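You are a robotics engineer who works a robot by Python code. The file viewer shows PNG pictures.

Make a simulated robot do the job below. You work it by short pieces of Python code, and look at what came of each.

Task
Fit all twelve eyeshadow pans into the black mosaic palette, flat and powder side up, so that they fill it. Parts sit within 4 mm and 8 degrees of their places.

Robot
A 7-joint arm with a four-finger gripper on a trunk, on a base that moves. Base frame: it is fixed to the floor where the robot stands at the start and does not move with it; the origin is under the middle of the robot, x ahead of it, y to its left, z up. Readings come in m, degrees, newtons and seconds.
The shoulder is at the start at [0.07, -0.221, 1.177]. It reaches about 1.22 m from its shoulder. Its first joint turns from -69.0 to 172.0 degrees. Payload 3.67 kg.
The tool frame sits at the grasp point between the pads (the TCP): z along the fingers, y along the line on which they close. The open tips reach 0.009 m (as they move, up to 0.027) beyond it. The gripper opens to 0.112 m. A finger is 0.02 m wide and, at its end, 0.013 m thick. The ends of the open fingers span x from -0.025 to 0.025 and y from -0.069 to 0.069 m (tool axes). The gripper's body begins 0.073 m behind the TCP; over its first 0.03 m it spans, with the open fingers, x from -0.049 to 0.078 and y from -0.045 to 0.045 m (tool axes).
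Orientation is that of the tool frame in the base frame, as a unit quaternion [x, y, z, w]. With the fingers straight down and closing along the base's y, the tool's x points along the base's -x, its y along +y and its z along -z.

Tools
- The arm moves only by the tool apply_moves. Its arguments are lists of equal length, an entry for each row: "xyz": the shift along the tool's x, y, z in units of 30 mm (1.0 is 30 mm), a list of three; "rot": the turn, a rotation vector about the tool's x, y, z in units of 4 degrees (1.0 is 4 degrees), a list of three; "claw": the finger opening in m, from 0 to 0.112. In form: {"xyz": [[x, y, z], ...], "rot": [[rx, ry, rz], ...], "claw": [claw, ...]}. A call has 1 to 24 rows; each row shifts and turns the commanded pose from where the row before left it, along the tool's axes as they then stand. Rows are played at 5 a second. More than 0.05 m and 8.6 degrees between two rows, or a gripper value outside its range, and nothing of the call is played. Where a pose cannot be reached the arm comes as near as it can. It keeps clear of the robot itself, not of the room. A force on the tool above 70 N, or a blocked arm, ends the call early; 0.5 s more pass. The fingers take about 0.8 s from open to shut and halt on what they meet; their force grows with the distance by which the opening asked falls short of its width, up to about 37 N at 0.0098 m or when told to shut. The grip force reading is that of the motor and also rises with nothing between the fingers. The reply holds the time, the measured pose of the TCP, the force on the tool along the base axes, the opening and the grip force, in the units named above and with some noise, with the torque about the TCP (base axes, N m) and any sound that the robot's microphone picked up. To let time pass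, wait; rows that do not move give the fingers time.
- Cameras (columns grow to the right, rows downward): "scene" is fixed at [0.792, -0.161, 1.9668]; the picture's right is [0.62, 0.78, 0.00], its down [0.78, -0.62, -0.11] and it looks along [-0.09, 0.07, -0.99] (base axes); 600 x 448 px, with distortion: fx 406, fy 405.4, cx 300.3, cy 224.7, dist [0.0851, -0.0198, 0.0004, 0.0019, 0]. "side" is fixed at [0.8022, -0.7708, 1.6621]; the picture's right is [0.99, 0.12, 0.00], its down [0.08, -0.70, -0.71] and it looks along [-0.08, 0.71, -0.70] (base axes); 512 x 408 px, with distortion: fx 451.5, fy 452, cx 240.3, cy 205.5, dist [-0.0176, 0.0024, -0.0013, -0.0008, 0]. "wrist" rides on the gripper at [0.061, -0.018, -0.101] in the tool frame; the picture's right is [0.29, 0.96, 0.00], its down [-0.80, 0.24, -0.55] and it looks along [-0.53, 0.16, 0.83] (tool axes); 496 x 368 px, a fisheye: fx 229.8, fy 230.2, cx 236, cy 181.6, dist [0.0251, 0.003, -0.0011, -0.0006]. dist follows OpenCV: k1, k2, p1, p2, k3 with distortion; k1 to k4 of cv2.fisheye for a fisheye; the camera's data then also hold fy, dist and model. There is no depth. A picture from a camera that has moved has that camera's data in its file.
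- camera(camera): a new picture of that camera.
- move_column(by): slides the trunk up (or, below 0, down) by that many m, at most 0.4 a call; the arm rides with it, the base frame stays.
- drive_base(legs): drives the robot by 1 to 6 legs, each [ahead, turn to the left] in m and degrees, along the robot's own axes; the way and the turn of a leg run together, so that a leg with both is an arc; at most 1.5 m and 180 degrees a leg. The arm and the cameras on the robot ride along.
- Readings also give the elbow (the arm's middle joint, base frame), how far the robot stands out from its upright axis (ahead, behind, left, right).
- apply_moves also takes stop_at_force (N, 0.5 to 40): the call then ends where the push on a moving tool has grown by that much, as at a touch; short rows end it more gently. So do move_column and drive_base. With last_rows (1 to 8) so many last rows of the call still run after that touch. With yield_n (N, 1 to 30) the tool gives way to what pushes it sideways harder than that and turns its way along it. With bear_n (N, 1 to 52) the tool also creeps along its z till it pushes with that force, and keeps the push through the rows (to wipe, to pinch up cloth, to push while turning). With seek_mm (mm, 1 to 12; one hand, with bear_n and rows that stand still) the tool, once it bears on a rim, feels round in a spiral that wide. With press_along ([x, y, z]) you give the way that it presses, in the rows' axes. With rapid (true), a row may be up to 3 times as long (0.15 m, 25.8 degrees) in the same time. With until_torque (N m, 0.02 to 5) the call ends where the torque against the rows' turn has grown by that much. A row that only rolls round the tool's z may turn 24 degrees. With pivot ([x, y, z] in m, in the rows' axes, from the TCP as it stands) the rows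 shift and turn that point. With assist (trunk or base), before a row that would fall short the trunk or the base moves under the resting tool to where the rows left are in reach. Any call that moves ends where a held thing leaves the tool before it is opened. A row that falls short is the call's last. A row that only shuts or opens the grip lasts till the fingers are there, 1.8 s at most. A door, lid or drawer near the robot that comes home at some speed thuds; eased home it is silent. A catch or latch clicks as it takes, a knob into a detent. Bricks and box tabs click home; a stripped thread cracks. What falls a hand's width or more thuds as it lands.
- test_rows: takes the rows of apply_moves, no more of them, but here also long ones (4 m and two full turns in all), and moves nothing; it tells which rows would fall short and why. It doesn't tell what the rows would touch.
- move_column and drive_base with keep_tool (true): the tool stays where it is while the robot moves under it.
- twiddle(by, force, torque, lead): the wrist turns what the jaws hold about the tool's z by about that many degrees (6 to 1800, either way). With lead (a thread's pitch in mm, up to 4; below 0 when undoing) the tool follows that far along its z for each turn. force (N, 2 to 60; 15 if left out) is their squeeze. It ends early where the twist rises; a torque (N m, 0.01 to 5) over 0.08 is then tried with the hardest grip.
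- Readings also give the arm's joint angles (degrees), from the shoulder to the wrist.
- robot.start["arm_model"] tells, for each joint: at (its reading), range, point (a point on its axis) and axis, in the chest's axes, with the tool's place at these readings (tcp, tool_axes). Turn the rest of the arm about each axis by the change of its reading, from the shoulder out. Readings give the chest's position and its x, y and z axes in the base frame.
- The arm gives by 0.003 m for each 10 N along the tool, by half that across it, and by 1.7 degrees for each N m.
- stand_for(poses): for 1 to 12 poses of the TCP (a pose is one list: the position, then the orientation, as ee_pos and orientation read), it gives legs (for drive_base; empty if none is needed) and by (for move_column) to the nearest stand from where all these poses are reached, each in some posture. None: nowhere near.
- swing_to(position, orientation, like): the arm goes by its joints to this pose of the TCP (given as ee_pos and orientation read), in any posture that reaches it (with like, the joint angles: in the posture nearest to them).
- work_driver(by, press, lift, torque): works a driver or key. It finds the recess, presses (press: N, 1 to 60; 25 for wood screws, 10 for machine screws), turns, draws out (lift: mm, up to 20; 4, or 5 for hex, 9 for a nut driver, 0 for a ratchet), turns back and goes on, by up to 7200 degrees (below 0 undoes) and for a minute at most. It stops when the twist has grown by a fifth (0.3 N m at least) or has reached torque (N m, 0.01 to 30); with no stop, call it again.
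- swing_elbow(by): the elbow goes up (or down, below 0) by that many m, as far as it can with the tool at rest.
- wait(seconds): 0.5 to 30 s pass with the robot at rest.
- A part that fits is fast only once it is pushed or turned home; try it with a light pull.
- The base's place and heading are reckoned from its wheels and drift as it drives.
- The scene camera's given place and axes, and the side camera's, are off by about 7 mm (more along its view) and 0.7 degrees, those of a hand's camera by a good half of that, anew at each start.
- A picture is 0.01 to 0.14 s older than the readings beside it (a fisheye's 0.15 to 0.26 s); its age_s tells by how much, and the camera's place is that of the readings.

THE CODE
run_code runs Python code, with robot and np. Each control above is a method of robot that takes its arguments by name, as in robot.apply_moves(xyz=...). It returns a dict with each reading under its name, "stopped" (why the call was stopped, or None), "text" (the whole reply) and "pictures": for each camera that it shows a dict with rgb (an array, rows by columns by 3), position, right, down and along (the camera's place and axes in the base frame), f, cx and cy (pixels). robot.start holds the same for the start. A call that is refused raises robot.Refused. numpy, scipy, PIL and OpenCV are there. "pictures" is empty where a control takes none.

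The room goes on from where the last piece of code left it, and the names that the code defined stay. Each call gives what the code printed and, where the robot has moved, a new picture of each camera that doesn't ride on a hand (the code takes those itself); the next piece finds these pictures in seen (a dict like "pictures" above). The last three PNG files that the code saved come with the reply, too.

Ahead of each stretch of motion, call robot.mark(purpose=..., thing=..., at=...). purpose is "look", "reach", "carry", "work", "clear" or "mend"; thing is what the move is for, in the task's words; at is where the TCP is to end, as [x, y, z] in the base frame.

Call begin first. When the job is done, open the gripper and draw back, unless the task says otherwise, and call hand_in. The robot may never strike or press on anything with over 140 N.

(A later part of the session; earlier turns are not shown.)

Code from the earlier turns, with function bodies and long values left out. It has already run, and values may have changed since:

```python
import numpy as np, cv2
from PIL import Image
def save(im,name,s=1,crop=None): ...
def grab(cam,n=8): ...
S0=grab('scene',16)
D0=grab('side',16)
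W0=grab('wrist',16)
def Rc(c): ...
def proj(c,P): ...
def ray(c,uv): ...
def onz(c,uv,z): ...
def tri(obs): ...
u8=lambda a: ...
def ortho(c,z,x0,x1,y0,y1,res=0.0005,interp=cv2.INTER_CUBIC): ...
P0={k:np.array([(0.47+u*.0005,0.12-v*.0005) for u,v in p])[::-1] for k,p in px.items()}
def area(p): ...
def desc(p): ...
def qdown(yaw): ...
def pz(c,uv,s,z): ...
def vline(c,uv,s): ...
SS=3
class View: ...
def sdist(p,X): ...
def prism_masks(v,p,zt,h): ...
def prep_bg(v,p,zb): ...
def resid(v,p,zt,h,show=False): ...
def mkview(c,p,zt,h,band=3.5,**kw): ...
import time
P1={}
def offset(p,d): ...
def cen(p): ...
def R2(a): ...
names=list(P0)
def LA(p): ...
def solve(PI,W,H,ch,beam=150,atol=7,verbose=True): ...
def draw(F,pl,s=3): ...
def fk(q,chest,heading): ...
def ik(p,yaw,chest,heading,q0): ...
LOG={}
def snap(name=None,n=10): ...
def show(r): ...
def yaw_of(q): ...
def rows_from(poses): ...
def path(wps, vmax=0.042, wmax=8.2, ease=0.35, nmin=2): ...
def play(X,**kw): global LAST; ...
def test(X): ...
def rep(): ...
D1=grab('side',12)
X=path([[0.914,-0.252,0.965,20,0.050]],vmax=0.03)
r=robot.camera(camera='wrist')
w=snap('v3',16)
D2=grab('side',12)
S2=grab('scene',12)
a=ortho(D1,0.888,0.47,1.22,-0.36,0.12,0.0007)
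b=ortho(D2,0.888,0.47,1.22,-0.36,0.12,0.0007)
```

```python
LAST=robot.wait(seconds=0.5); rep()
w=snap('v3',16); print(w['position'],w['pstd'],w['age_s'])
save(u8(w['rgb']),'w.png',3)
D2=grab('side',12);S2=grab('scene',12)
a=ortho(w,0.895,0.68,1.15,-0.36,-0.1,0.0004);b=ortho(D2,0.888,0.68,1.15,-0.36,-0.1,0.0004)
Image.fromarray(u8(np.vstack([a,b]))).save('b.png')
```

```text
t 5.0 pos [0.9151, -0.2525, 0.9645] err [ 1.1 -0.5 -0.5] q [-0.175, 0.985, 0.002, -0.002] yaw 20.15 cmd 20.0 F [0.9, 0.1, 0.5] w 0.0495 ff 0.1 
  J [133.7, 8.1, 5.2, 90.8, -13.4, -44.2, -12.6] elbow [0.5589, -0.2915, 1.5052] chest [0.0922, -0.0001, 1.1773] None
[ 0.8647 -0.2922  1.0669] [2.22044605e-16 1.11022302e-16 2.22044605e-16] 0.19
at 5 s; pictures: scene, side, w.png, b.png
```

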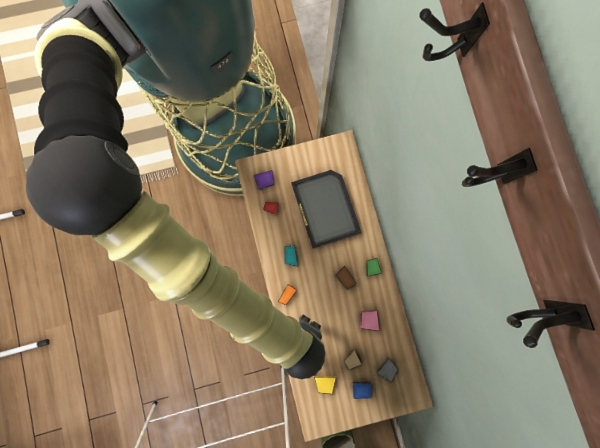

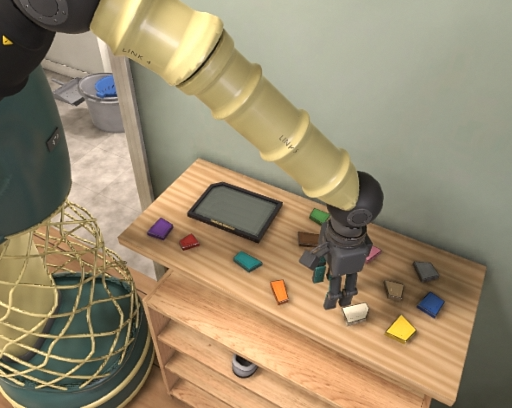

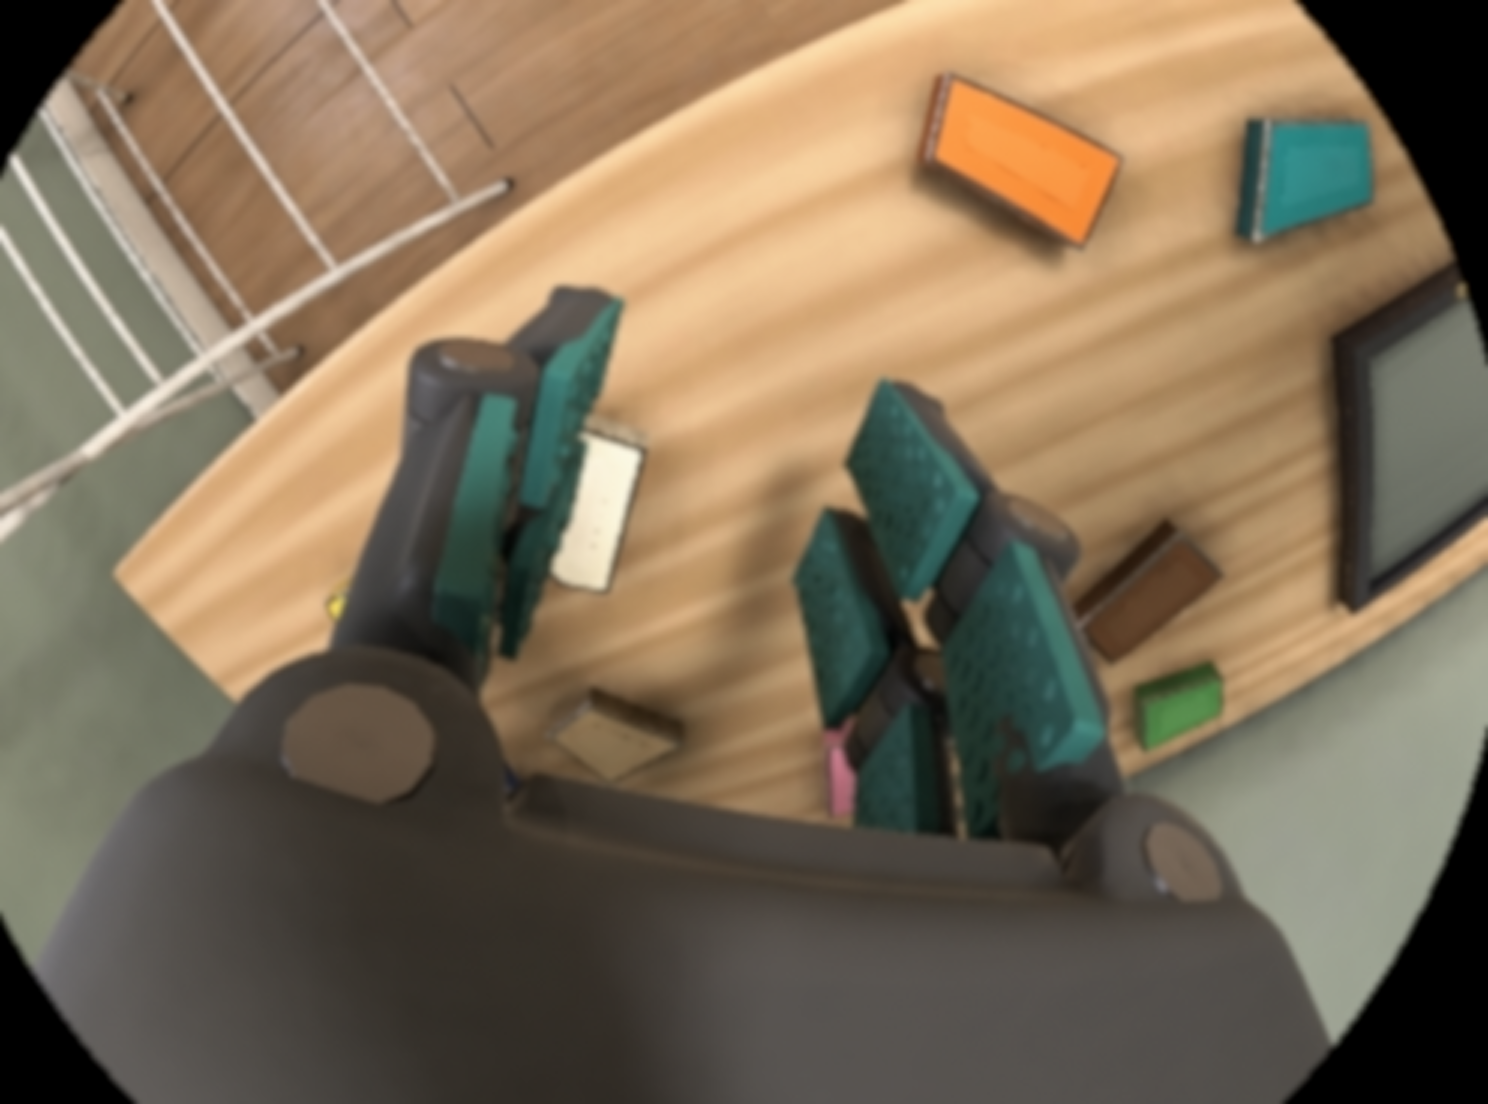

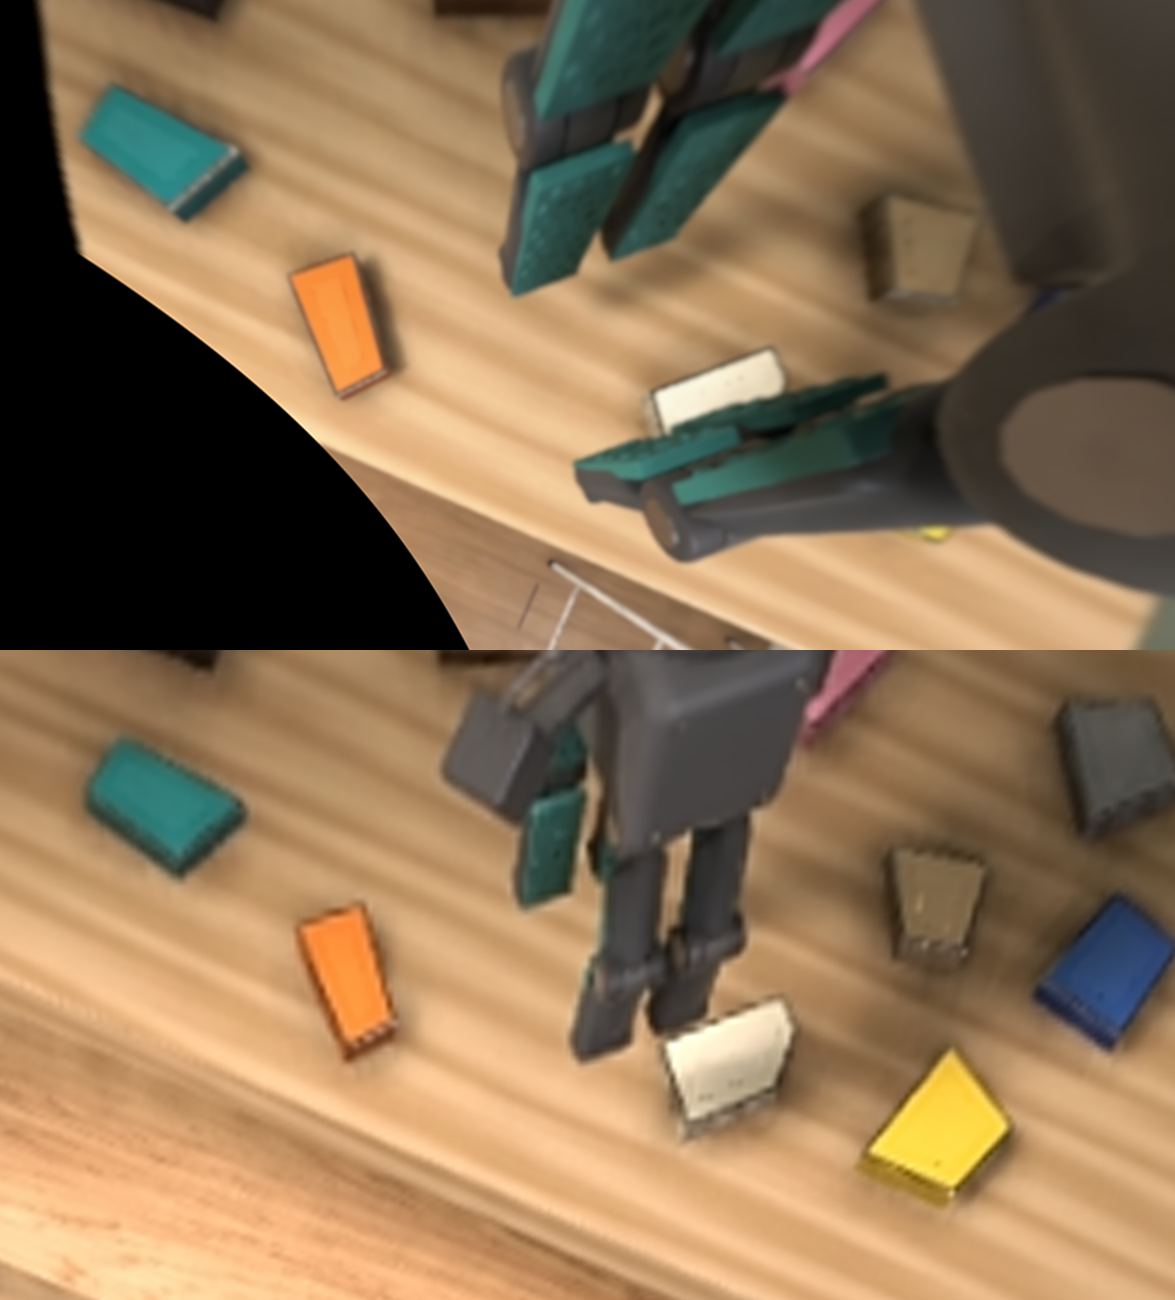

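```python
robot.mark(purpose='reach',thing='white eyeshadow pan',at=[0.968,-0.266,0.915])
X=path([[0.968,-0.266,0.942,20,0.050]],vmax=0.03); X=np.vstack([X,X[-1]]); print(X.round(3))
play(X); rep()
w=snap('v4',16); print(w['position'])
save(u8(w['rgb']),'w.png',3)
save(u8(w['rgb']),'a.png',10,(180,70,320,210))
```

```text
[[ 0.923 -0.254  0.961 20.     0.05 ]
 [ 0.942 -0.259  0.953 20.     0.05 ]
 [ 0.961 -0.264  0.945 20.     0.05 ]
 [ 0.968 -0.266  0.942 20.     0.05 ]
 [ 0.968 -0.266  0.942 20.     0.05 ]]
t 6.5 pos [0.969, -0.2661, 0.9419] err [ 1.  -0.1 -0.1] q [-0.175, 0.985, 0.002, -0.002] yaw 20.15 cmd 20.0 F [-0.2, -0.7, 0.5] w 0.0495 ff 0.1 
  J [127.4, 8.6, 5.7, 80.8, -13.2, -47.8, -14.5] elbow [0.5898, -0.2935, 1.4614] chest [0.0922, -0.0001, 1.1773] None
[ 0.9188 -0.3057  1.0426]
at 7 s; pictures: scene, side, w.png, a.png
```

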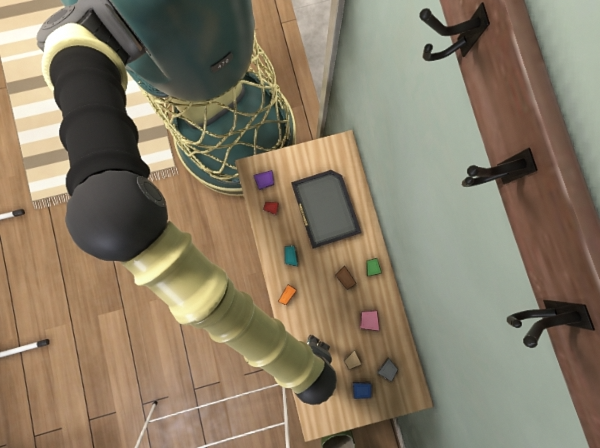

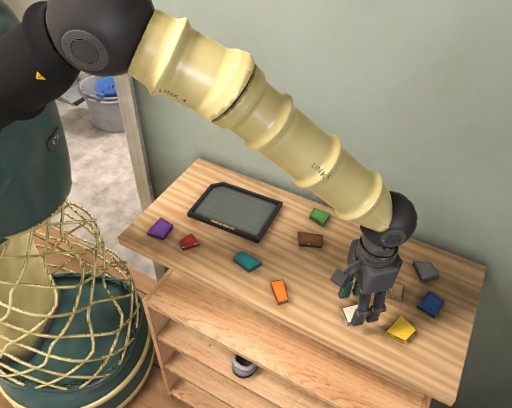

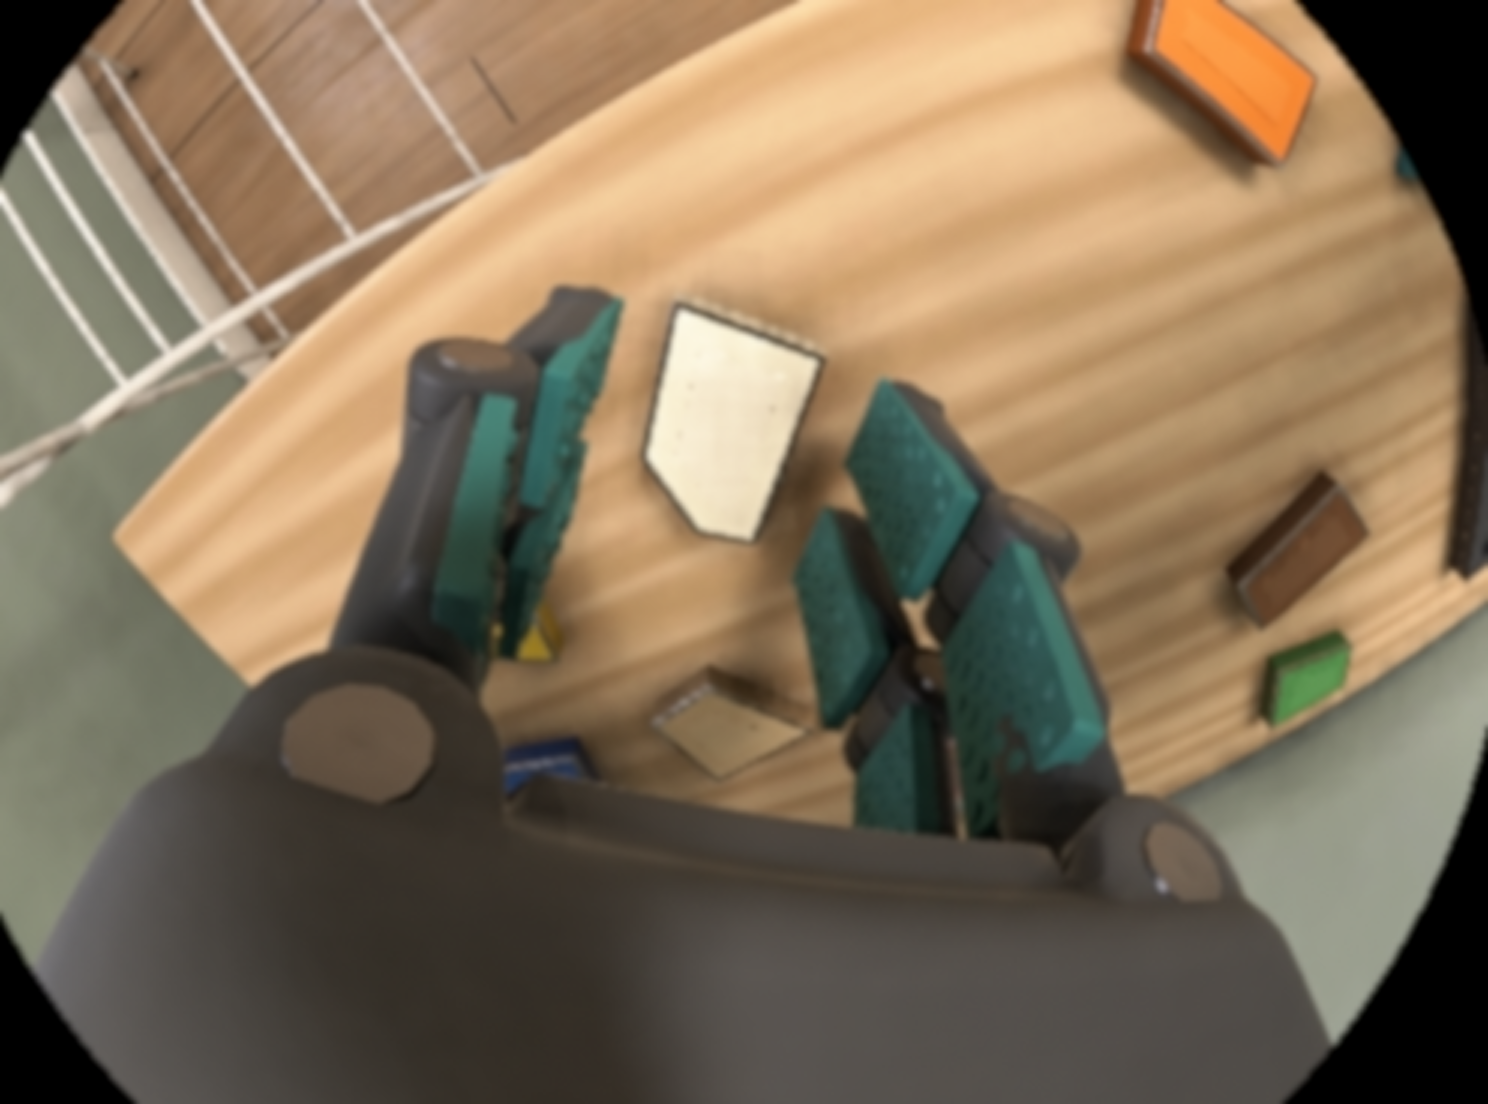

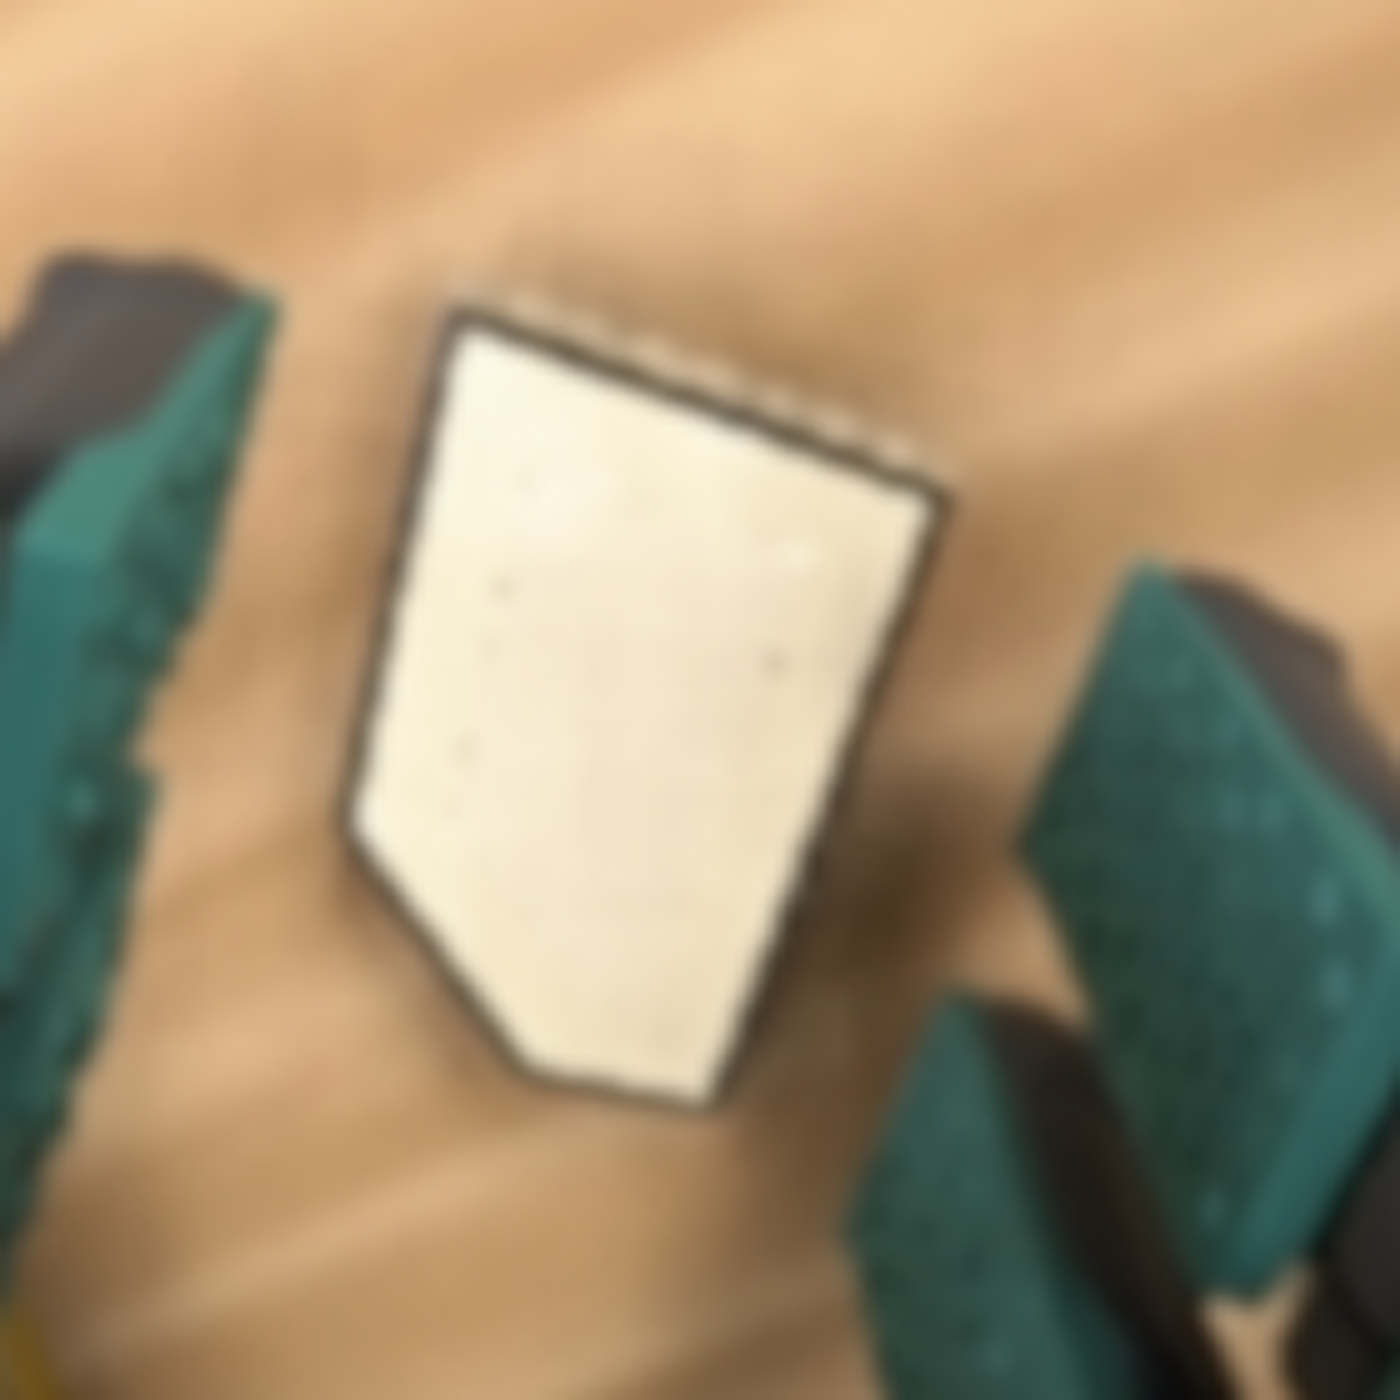

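```python
RIM=0.0009
def prism_masks(v,p,zt,h,rim=None):
    rim=RIM if rim is None else rim
    n=len(p); q=offset(p,-rim); T=np.c_[q,np.full(n,zt)]; M=np.c_[p,np.full(n,zt)]; M2=M-[0,0,0.001]; B=M-[0,0,h]
    ms=[v.face(T)]; rims=[];sides=[]
    for i in range(n):
        j=(i+1)%n; e=p[j]-p[i]; nn=np.array([e[1],-e[0]])
        r=v.face(np.array([T[i],T[j],M[j],M[i]]))
        if v.front[i]:
            r=r+v.face(np.array([M[i],M[j],M2[j],M2[i]]))
            sides.append(v.face(np.array([M2[i],M2[j],B[j],B[i]])))
        rims.append(r)
    return ms+rims+sides
def resid(v,p,zt,h,show=False,rim=None):
    n=len(p); ms=[v.blur(m) for m in prism_masks(v,p,zt,h,rim)]; out=1-sum(ms)
    cols=[ms[0],ms[0]*v.lin[0],ms[0]*v.lin[1]]+ms[1:]+[out*b for b in v.bg]
    A=np.stack([c[v.sel] for c in cols],1).astype(float); y=v.img[v.sel].astype(float)
    if not hasattr(v,'tc'): v.tc=(A[:,0]**4)@y/(A[:,0]**4).sum()
    lam=np.full(A.shape[1],1e-3); pri=np.zeros((A.shape[1],3))
    lam[3:3+n]=np.where(v.front,0.3,3.0); pri[3:3+n]=np.where(v.front[:,None],75,45)
    lam[3+n:2+len(ms)]=0.3; pri[3+n:2+len(ms)]=v.tc*0.55
    co=np.linalg.solve(A.T@A+np.diag(lam),A.T@y+lam[:,None]*pri); v.co=co
    if show:
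        im=np.stack(cols,-1)@co; im[~v.sel]=0; return im
    return np.r_[(y-A@co).ravel(),(np.sqrt(lam[3:2+len(ms),None])*(co-pri)[3:2+len(ms)]).ravel()]
def mkview(c,p,zt,h,band=3.5,**kw):
    T=np.c_[p,np.full(len(p),zt)]
    v=View(c,np.r_[T,T-[0,0,h]],**kw); prep_bg(v,p,zt-h)
    e=np.roll(p,-1,0)-p; v.front=(np.c_[e[:,1],-e[:,0]]*(c['position'][:2]-p)).sum(1)/np.linalg.norm(e,axis=1)>0.003
    m=cv2.resize(sum(prism_masks(v,p,zt,h)).astype(np.float32),(v.u1-v.u0,v.v1-v.v0),interpolation=cv2.INTER_AREA)>0.3
    v.sel=(cv2.distanceTransform((~m).astype(np.uint8),cv2.DIST_L2,3)<band)&v.valid
    return v
def gn(f,x0,step=0.05,it=6,tol=0.01,damp=1e-3):
    x=np.array(x0,float); r=f(x)
    for k in range(it):
        J=np.stack([(f(x+d)-r)/step for d in np.eye(len(x))*step],1); Hs=J.T@J
        dx=-np.linalg.solve(Hs+damp*np.diag(np.diag(Hs))+1e-6*np.eye(len(x)),J.T@r)
        best=None
        for a in (1.0,2.0,0.4):
            r2=f(x+a*dx)
            if best is None or r2@r2<best[0]: best=(r2@r2,a,r2)
        if best[0]>=r@r: break
        x=x+best[1]*dx; r=best[2]
        if abs(best[1]*dx).max()<tol: break
    return x,r,Hs
def cmp(v,p,zt,h,s=6,rim=None):
    im=resid(v,p,zt,h,True,rim); d=np.where(v.sel[...,None],128+3*(v.img-im),0)
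    return cv2.resize(u8(np.hstack([v.img,im,d])),None,fx=s,fy=s,interpolation=cv2.INTER_NEAREST)
def stack(ims):
    W=max(i.shape[1] for i in ims); return np.vstack([np.pad(i,((0,4),(0,W-i.shape[1]),(0,0))) for i in ims])
def pick(c,uv,s,z,o=(0,0)):
    p=onz(c,(np.array(uv,float)+.5)/s-.5+o,z)[:,:2]
    return p if area(p)>0 else p[::-1]
ims=[]
for nm,uv,s,o in (('v4',[(340,830),(520,1085),(722,1118),(955,490),(452,305)],10,(180,70)),('v3',[(945,72),(1123,157),(1082,246),(925,157)],3,(0,0)),('v3',[(1266,119),(1368,121),(1373,202),(1254,238)],3,(0,0))):
    c=LOG[nm]; p=pick(c,uv,s,0.895,o); v=mkview(c,p,0.895,0.009,sig=1.0)
    def f(x):
        v.sig=x[-3]; return resid(v,p+x[:-3].reshape(-1,2)*1e-3,0.895,x[-2]*1e-3,rim=x[-1]*1e-3)
    x,r,Hs=gn(f,np.r_[np.zeros(p.size),1.0,9,0.9],it=10); q=p+x[:-3].reshape(-1,2)*1e-3
    print(nm,*desc(q),x[-3:].round(2),np.sqrt(np.mean(r**2)).round(1)); ims.append(cmp(v,q,0.895,x[-2]*1e-3,5,x[-1]*1e-3)); print(v.co[3:3+len(p)].round())
Image.fromarray(stack(ims)).save('a.png')
```

```text
v4 [24.7 15.6 51.9 35.7 38.9] [135.5 135.1  92.3  94.9  82.3] [1.06 8.9  0.98] 5.6
[[61. 52. 40.]
 [80. 70. 57.]
 [47. 39. 31.]
 [58. 48. 33.]
 [51. 43. 35.]]
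v3 [49.3 29.4 53.4 23.8] [103.6  86.3  87.   83.1] [ 1.49 16.11  1.22] 5.6
[[ 85.  82.  95.]
 [ 59.  47.  47.]
 [ 57.  44.  51.]
 [140. 115. 119.]]
v3 [57.3 26.4 47.8 36.7] [ 69.5  95.8  94.  100.7] [ 1.53 10.18  1.31] 5.5
[[ 59.  47.  45.]
 [ 41.  47.  48.]
 [101. 101.  92.]
 [209. 150. 136.]]
at 7 s; pictures: a.png
```

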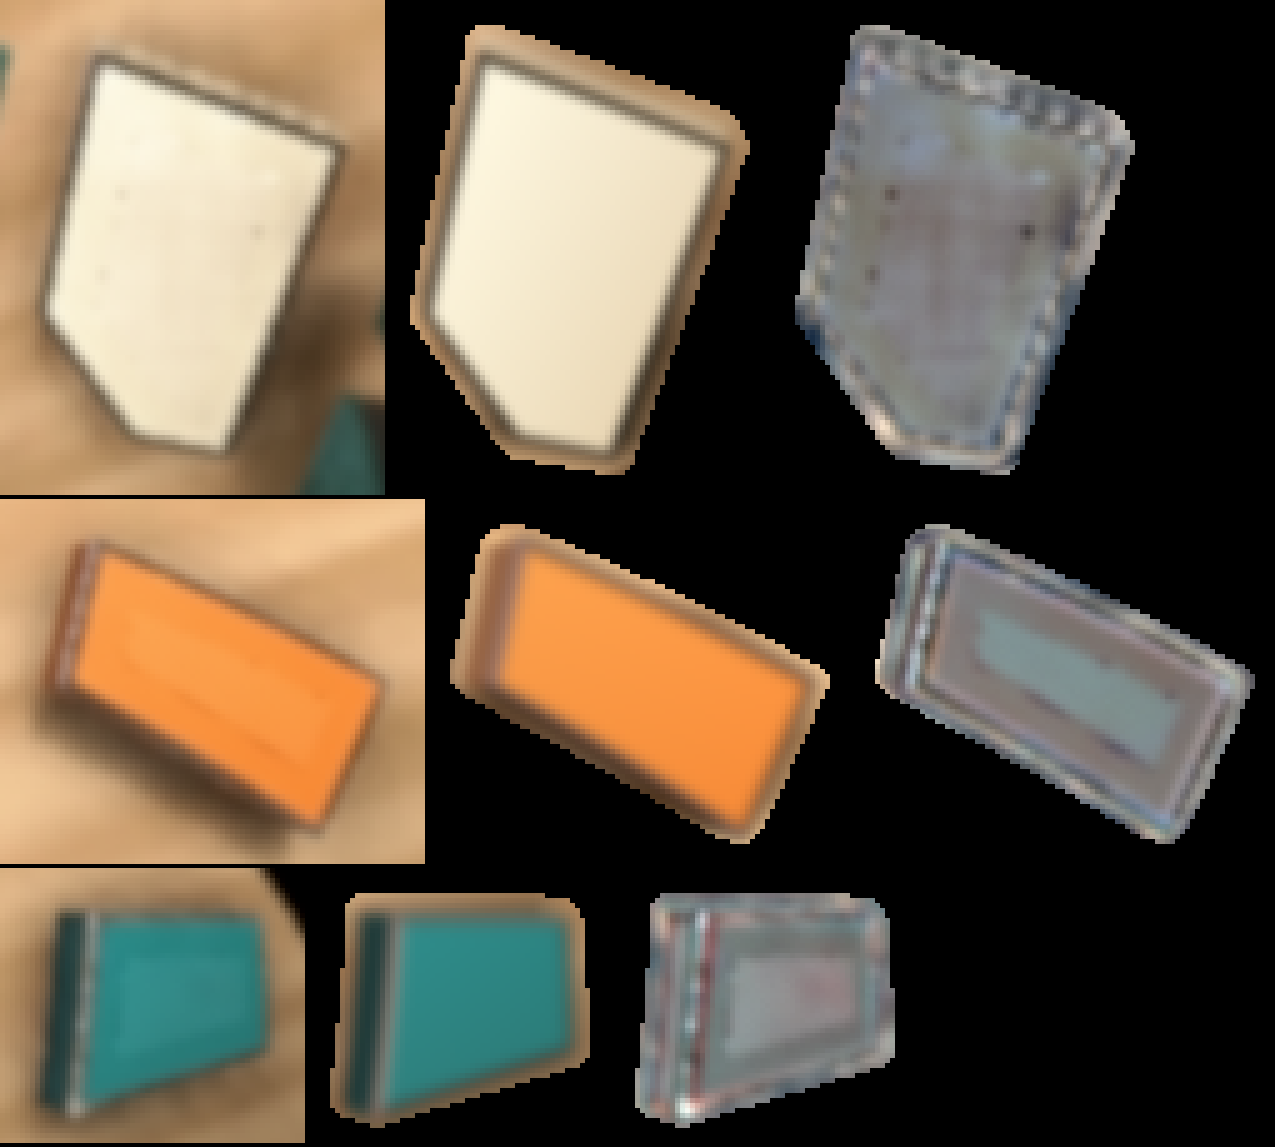

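```python
YC=np.array([[.299,.587,.114],[-.169,-.331,.5],[.5,-.419,-.081]]); YCi=np.linalg.inv(YC)
def blur2(v,m):
    b=cv2.GaussianBlur(m.astype(np.float32),(0,0),v.sig*SS,borderType=cv2.BORDER_REPLICATE)
    b=cv2.resize(b,(v.u1-v.u0,v.v1-v.v0),interpolation=cv2.INTER_AREA)
    c=cv2.GaussianBlur(b,(0,0),v.sigc,borderType=cv2.BORDER_REPLICATE)
    if v.sharp: b=b+v.sharp*(b-cv2.GaussianBlur(b,(0,0),v.sig2,borderType=cv2.BORDER_REPLICATE))
    return b,c
def linfit(v,colsY,colsC,lam,pri,show):
    y=v.img[v.sel].astype(float)@YC.T; pri=pri@YC.T; rs=[];ims=[];cos=[]
    for cols,ch,wt in ((colsY,[0],1.0),(colsC,[1,2],1.0)):
        A=np.stack([c[v.sel] for c in cols],1).astype(float)
        co=np.linalg.solve(A.T@A+np.diag(lam),A.T@y[:,ch]+lam[:,None]*pri[:,ch]); cos.append(co)
        rs+=[wt*(y[:,ch]-A@co).ravel(),wt*(np.sqrt(lam[:,None])*(co-pri[:,ch])).ravel()]
        if show: ims.append(np.stack(cols,-1)@co)
    v.co=np.hstack(cos)@YCi.T
    if show:
        im=np.concatenate(ims,-1)@YCi.T; im[~v.sel]=0; return im
    r=np.concatenate(rs); return r/(1+(r/12)**2)**0.25
def resid(v,p,zt,h,show=False,rim=None):
    n=len(p); bb=[blur2(v,m) for m in prism_masks(v,p,zt,h,rim)]; CC=[]
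    for i in (0,1):
        ms=[b[i] for b in bb]; out=1-sum(ms)
        CC.append([ms[0],ms[0]*v.lin[0],ms[0]*v.lin[1]]+ms[1:]+[out*b for b in v.bg])
    if not hasattr(v,'tc'): a=np.clip(ms[0][v.sel],0,1)**4; v.tc=a@v.img[v.sel]/max(a.sum(),1e-6)
    N=len(CC[0]); lam=np.full(N,1e-3); pri=np.zeros((N,3))
    lam[3:3+n]=np.where(v.front,0.3,3.0); pri[3:3+n]=np.where(v.front[:,None],75,45)
    lam[3+n:2+len(ms)]=0.3; pri[3+n:2+len(ms)]=v.tc*0.55
    return linfit(v,CC[0],CC[1],lam,pri,show)
View.sigc=1.2
ims=[]
for nm,uv,s,o in (('v4',[(340,830),(520,1085),(722,1118),(955,490),(452,305)],10,(180,70)),('v3',[(945,72),(1123,157),(1082,246),(925,157)],3,(0,0)),('v3',[(1266,119),(1368,121),(1373,202),(1254,238)],3,(0,0))):
    c=LOG[nm]; p=pick(c,uv,s,0.895,o); v=mkview(c,p,0.895,0.009,sig=1.0)
    def f(x):
        v.sig=x[-3]; v.sigc=x[-4]; return resid(v,p+x[:-4].reshape(-1,2)*1e-3,0.895,x[-2]*1e-3,rim=x[-1]*1e-3)
    x,r,Hs=gn(f,np.r_[np.zeros(p.size),1.2,1.0,9,0.9],it=10); q=p+x[:-4].reshape(-1,2)*1e-3
    print(nm,*desc(q),x[-4:].round(2),np.sqrt(np.mean(r**2)).round(1)); ims.append(cmp(v,q,0.895,x[-2]*1e-3,5,x[-1]*1e-3)); print(v.co[3:3+len(p)].round())
for c in (S0,D0):
  for k in ('orange','blue'):
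    p=(P0[k]+P1[k])/2; 
    if c is D0: p=p+{'orange':[-.001,.001],'blue':[0.002,0.003]}[k]
    v=mkview(c,p,0.888,0.009,sig=0.4,sharp=0.5)
    def f(x):
        v.sig=abs(x[-3])+.05; v.sigc=x[-4]; v.sharp=x[-1]; return resid(v,p+x[:-4].reshape(-1,2)*1e-3,0.888,x[-2]*1e-3,rim=0.001)
    x,r,Hs=gn(f,np.r_[np.zeros(p.size),0.8,0.4,9,0.5],it=12); q=p+x[:-4].reshape(-1,2)*1e-3
    print(k,*desc(q),x[-4:].round(2),np.sqrt(np.mean(r**2)).round(1)); ims.append(cmp(v,q,0.888,x[-2]*1e-3,5,0.001))
Image.fromarray(stack(ims)).save('a.png')
```

```text
v4 [24.6 15.8 52.  36.  39.1] [135.4 135.2  92.3  94.9  82.3] [1.54 1.07 8.09 1.1 ] 2.8
[[58. 56. 49.]
 [85. 79. 69.]
 [47. 44. 41.]
 [65. 60. 50.]
 [56. 54. 53.]]
v3 [49.2 29.2 53.2 23.5] [103.3  86.5  86.7  83.5] [ 0.46  1.37 15.42  1.21] 2.9
[[106.  89.  92.]
 [ 65.  51.  49.]
 [ 68.  52.  56.]
 [144. 117. 118.]]
v3 [57.8 26.5 47.7 36.6] [ 69.6  94.5  94.9 101. ] [ 1.14  1.33 10.11  1.16] 2.7
[[ 58.  50.  51.]
 [ 47.  48.  51.]
 [112.  94.  84.]
 [221. 140. 123.]]
orange [22.8 47.4 28.1 51.8] [ 82.3 104.4  86.8  86.5] [  0.91   0.24 -19.38  -0.11] 3.5
blue [37.  41.5 31.3 45.3] [82.5 90.1 96.2 91.2] [ 1.12  0.03 14.55 -0.46] 3.3
orange [22.3 49.3 28.7 52.4] [ 85.  102.5  85.6  86.9] [ 0.95  0.15  3.98 -0.12] 3.8
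blue [38.6 42.3 33.5 46.4] [84.1 89.3 97.3 89.4] [ 1.    0.37 10.96  0.31] 3.2
at 7 s; pictures: a.png
```

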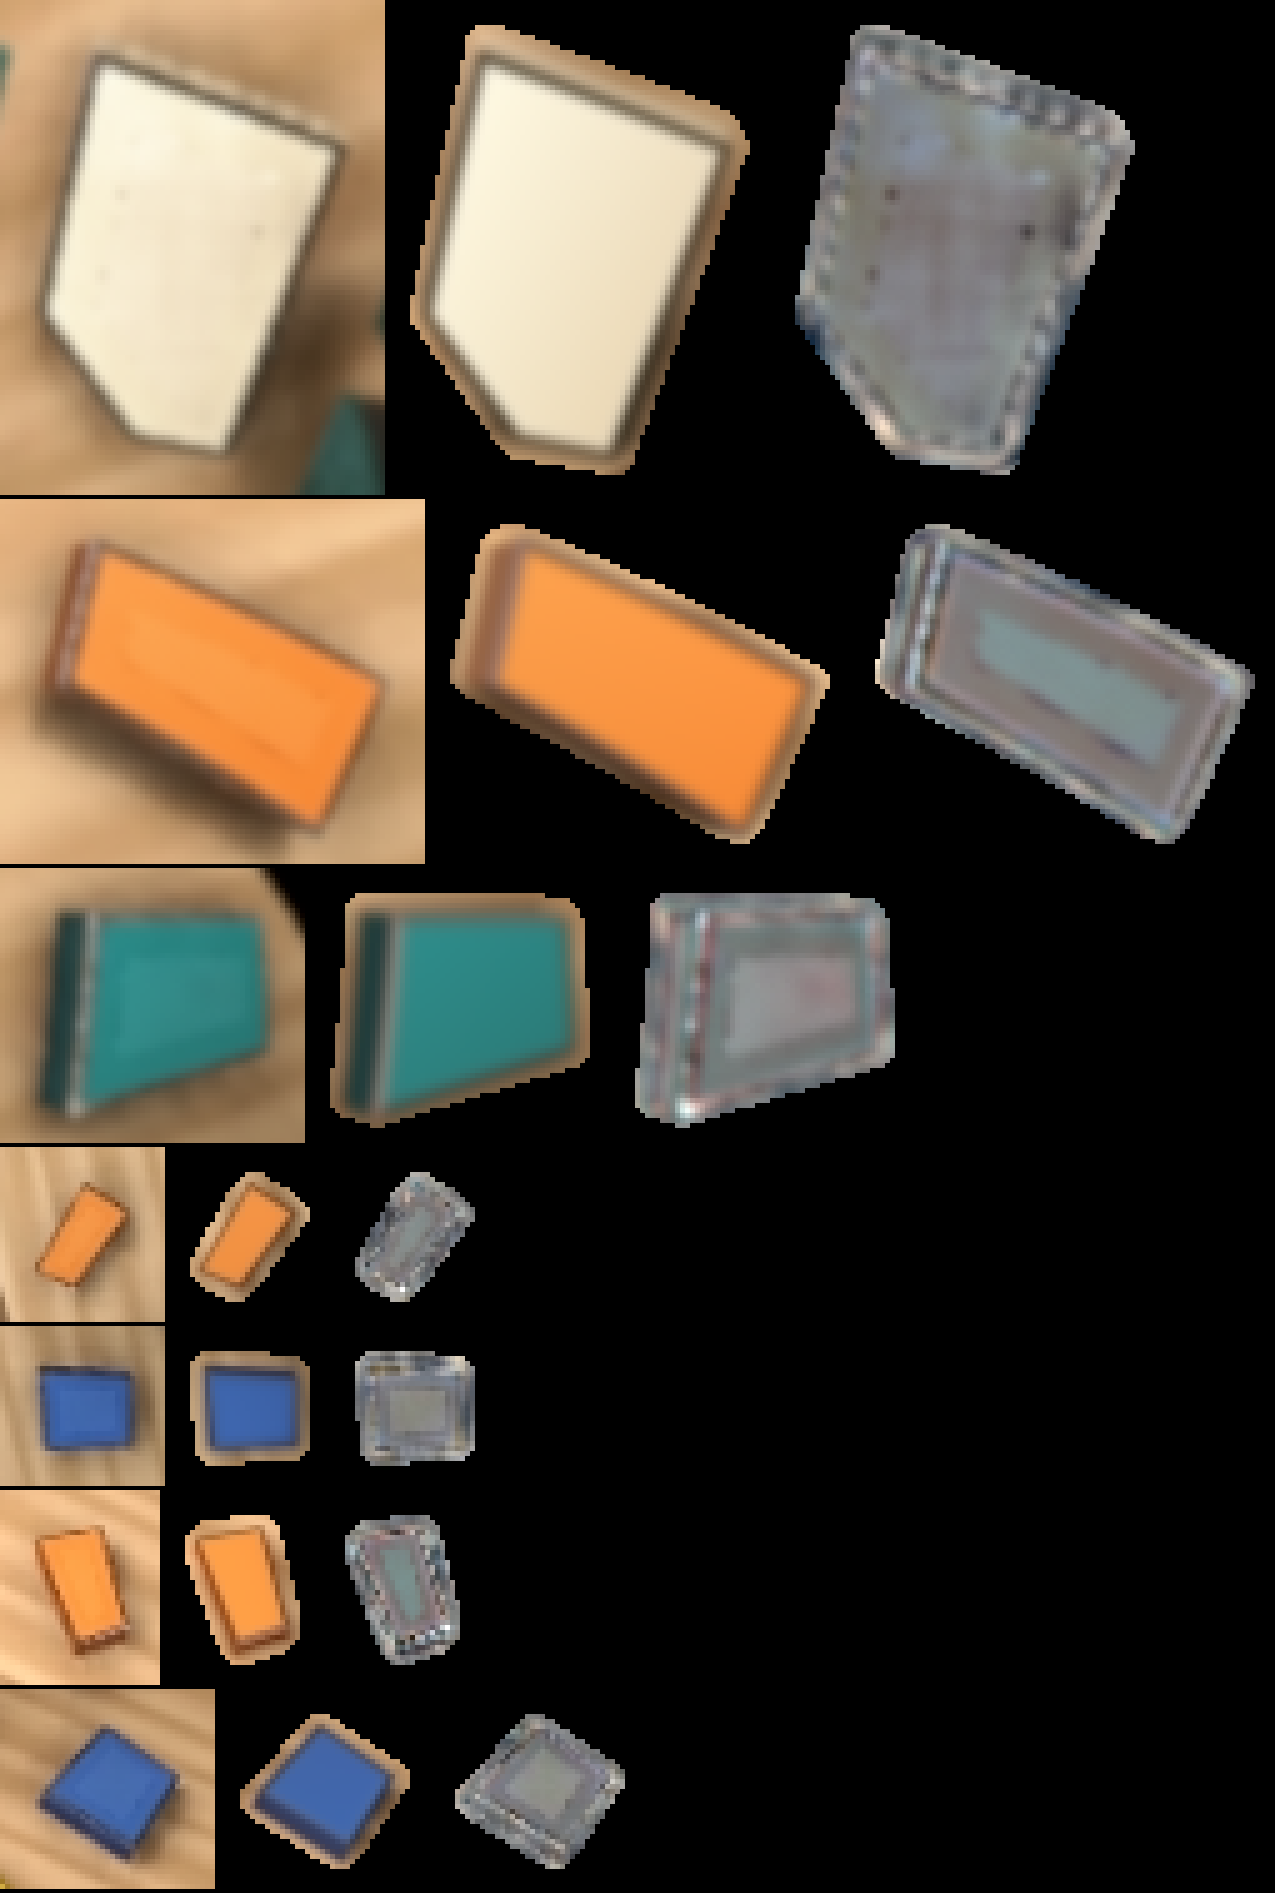

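```python
RIM=0.0011; HP=0.010
LOG['v0']=W0; LOG['S0']=S0; LOG['D0']=D0; LOG['D1']=D1; LOG['S2']=S2
def kwv(c): return dict(sig=1.15) if c['model']=='fisheye' else dict(sig=0.3,sharp=0.2)
def fit_view(c,p,z,search=0.0,valid=None,it=6):
    if search:
        v=mkview(c,p,z,HP,band=30,margin=10,valid=valid,**kwv(c)); best=None
        v.bg=v.bg[4:]
        for st,rg in ((search/2,2),(search/6,1)):
            o0=np.zeros(2) if best is None else best[1]
            for i in range(-rg,rg+1):
                for j in range(-rg,rg+1):
                    o=o0+np.array([i,j])*st; r=resid(v,p+o,z,HP); 
                    if best is None or r@r<best[0]: best=(r@r,o)
        p=p+best[1]
    v=mkview(c,p,z,HP,band=4.5,valid=valid,**kwv(c))
    x,r,Hs=gn(lambda x:resid(v,p+x*1e-3,z,HP),[0,0],step=0.1,it=4,tol=0.05); p=p+x*1e-3
    v=mkview(c,p,z,HP,valid=valid,**kwv(c))
    x,r,Hs=gn(lambda x:np.r_[resid(v,p+x.reshape(-1,2)*1e-3,z,HP),x*2],np.zeros(p.size),step=0.1,it=it,tol=0.03)
    q=p+x.reshape(-1,2)*1e-3
    return q,v,np.sqrt(np.mean(r**2)),Hs
PA={k:(P0[k]+P1[k])/2 for k in names}; PA={k:offset(p,0.0003) for k,p in PA.items()}
vis={'S0':names,'D0':[k for k in names if k not in('red','purple')],'D1':['red','purple']}
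OBS={}; t0=time.time()
for nm,ks in vis.items():
    for k in ks:
        q,v,e,Hs=fit_view(LOG[nm],PA[k],0.888,search=0.005 if nm[0]=='D' else 0)
        OBS[nm,k]=dict(uv=proj(LOG[nm],np.c_[q,np.full(len(q),0.888)]),q=q,v=v,z=0.888,H=Hs)
for k in names:
    for nm in vis:
        if (nm,k) in OBS: print(nm,k,*desc(OBS[nm,k]['q']))
print(time.time()-t0)
```

```text
S0 purple [41.8 43.9 37.3 52.5] [ 83.2  91.  101.7  84.1]
D1 purple [41.7 44.  38.6 53.6] [ 84.1  91.6 102.3  81.9]
S0 red [23.1 40.  32.5 34.6] [101.3  93.   76.4  89.3]
D1 red [22.7 39.4 35.4 36.5] [102.6  96.7  77.6  83.1]
S0 teal [46.4 36.3 55.5 26.6] [ 92.5 101.4  69.2  97. ]
D0 teal [46.9 35.4 56.1 26.4] [ 93.8 101.1  70.3  94.8]
S0 orange [23.1 47.6 28.6 52.1] [ 82.1 104.8  86.4  86.7]
D0 orange [21.1 50.2 27.7 52.6] [ 87.5 100.   86.4  86.1]
S0 white [38.6 23.5 16.1 51.9 36.1] [ 82.5 136.4 136.8  90.6  93.7]
D0 white [38.8 22.2 15.9 49.7 34.3] [ 80.5 137.5 132.7  93.1  96.2]
S0 yellow [39.4 36.4 41.9 56.3] [ 75.  109.3  99.3  76.4]
D0 yellow [39.8 35.7 41.7 56.2] [ 74.6 108.9 100.3  76.1]
S0 blue [37.6 41.2 32.2 45.1] [82.6 90.3 95.9 91.2]
D0 blue [38.7 43.1 33.6 47.2] [84.3 89.1 97.4 89.2]
S0 gray [39.9 34.5 33.6 46.6] [ 80.   89.8 109.9  80.3]
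D0 gray [40.6 34.1 35.1 48.1] [ 80.4  89.8 112.5  77.3]
S0 tan [24.1 35.5 38.9 39.6] [101.3 101.   84.9  72.8]
D0 tan [23.8 35.6 38.4 38.6] [103.3  99.1  84.5  73.1]
S0 pink [42.2 49.1 51.1 36.5] [106.7  85.8  78.3  89.1]
D0 pink [40.6 48.4 50.4 39.7] [102.2  90.6  78.4  88.8]
S0 brown [49.  27.3 54.  34.5] [95.3 92.8 94.8 77.1]
D0 brown [51.3 32.1 56.1 36. ] [95.1 92.7 91.2 81. ]
S0 green [40.  37.3 41.3 26.8] [106.5  78.   86.9  88.6]
D0 green [40.1 36.8 43.1 29.2] [104.6  81.9  87.2  86.3]
29.69497275352478
at 7 s; pictures: none, as the robot has not moved
```

```python
vis2={'v0':['purple','red','teal','orange','white','yellow','tan','pink','brown'],'v1':['red','teal','orange','white','yellow','tan','blue','gray','pink','brown'],'v2':['teal','orange','white','tan'],'v3':['orange','teal','green'],'v4':['tan','brown','green']}
t0=time.time(); ims=[]
for nm,ks in vis2.items():
    row=[]
    for k in ks:
        q,v,e,Hs=fit_view(LOG[nm],OBS['S0',k]['q']+[-0.002,0.004],0.896,search=0.005)
        OBS[nm,k]=dict(uv=proj(LOG[nm],np.c_[q,np.full(len(q),0.896)]),q=q,v=v,z=0.896,H=Hs)
        print(nm,k,*desc(q),((cen(q)-cen(OBS['S0',k]['q']))*1000).round(1),e.round(1))
c=LOG['v4']; q,v,e,Hs=fit_view(c,pick(c,[(340,830),(520,1085),(722,1118),(955,490),(452,305)],10,0.896,(180,70)),0.896)
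q=np.roll(q,1,0); print(*desc(q))
OBS['v4','white2']=dict(uv=proj(c,np.c_[q,np.full(len(q),0.896)]),q=q,v=v,z=0.896,H=Hs)
print(time.time()-t0)
```

```text
v0 purple [40.6 43.1 36.1 51.5] [ 84.4  89.4 103.6  82.5] [-7.   2.3] 2.5
v0 red [24.6 39.  33.5 35. ] [102.   91.9  79.9  86.2] [-6.1  1.8] 3.6
v0 teal [46.3 35.  55.2 26.4] [ 94.2 100.4  71.2  94.2] [-5.6  1.9] 2.1
v0 orange [23.3 50.4 28.7 52. ] [87.8 98.4 85.8 88. ] [-4.9  2.1] 2.8
v0 white [39.9 24.1 16.6 54.4 36.4] [ 84.6 134.7 138.4  89.6  92.7] [-3.7  2.5] 2.2
v0 yellow [44.4 37.9 43.7 58. ] [ 73.6 107.1  99.3  80. ] [-1.   2.2] 3.6
v0 tan [28.3 35.9 40.9 41.5] [ 97.5 100.9  87.3  74.2] [-2.8  2.8] 2.2
v0 pink [42.4 50.4 52.2 42.8] [102.9  89.4  81.   86.7] [-3.   4.2] 1.5
v0 brown [51.4 30.8 55.8 36.2] [96.3 90.3 95.  78.3] [-2.6  4.2] 2.4
v1 red [24.9 39.2 35.3 35.1] [106.1  90.2  80.8  82.8] [-7.   3.3] 3.2
v1 teal [46.6 35.  56.1 26.5] [ 93.9 101.8  70.1  94.2] [-5.9  3.8] 2.5
v1 orange [22.7 49.7 29.8 51.1] [ 87.9 100.4  83.9  87.9] [-4.7  3.7] 2.9
v1 white [39.4 27.3 15.6 53.1 37.6] [ 84.4 134.9 127.7 100.2  92.8] [-3.4  3.8] 2.3
v1 yellow [41.1 38.2 43.9 58.7] [ 72.8 113.   95.4  78.8] [-0.6  3.3] 2.5
v1 tan [25.1 34.6 40.6 41. ] [ 98.9 104.4  85.4  71.2] [-2.3  4.9] 2.2
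v1 blue [40.6 44.8 32.5 47.9] [83.3 86.6 98.4 91.6] [-0.7  4.6] 2.4
v1 gray [46.2 38.4 34.1 46.5] [ 84.6  76.7 118.4  80.4] [0.2 5.1] 1.6
v1 pink [42.6 48.9 52.9 43.2] [98.4 94.3 79.2 88.1] [-2.8  6.5] 2.0
v1 brown [49.4 29.5 57.9 32.1] [103.8  91.6  90.1  74.5] [-3.3  8.9] 3.2
v2 teal [47.  35.5 56.3 25.7] [ 94.2 100.8  69.8  95.3] [-2.8  1.1] 2.8
v2 orange [23.3 48.7 29.1 52.4] [ 83.1 103.9  85.5  87.5] [-3.4  2.2] 3.1
v2 white [39.8 25.5 14.7 51.5 36.5] [ 81.9 134.7 130.6  98.4  94.4] [-3.7  2.8] 2.0
v2 tan [25.1 37.1 41.7 39.1] [106.2  98.7  82.5  72.6] [-2.5  4.2] 2.0
v3 orange [22.8 48.9 28.8 52.6] [ 84.5 102.5  86.7  86.3] [-4.4  0.4] 3.0
v3 teal [47.3 36.3 57.6 26.1] [ 95.3 101.3  69.2  94.2] [-4.4 -0.4] 2.7
v3 green [40.3 39.  43.3 32.2] [106.   80.4  89.7  84. ] [-5.9  4.8] 2.1
v4 tan [23.9 31.9 38.7 36.7] [105.8  98.4  87.1  68.6] [-2.1  3.7] 3.4
v4 brown [49.9 32.2 55.6 37.9] [93.7 95.3 90.6 80.3] [-4.4  2. ] 2.3
v4 green [41.4 40.7 42.9 31.1] [108.3  76.6  89.9  85.2] [-5.2  4.5] 2.3
[38.9 24.5 15.7 51.8 35.8] [ 82.3 135.4 135.4  92.1  94.9]
70.18135643005371
at 7 s; pictures: none, as the robot has not moved
```

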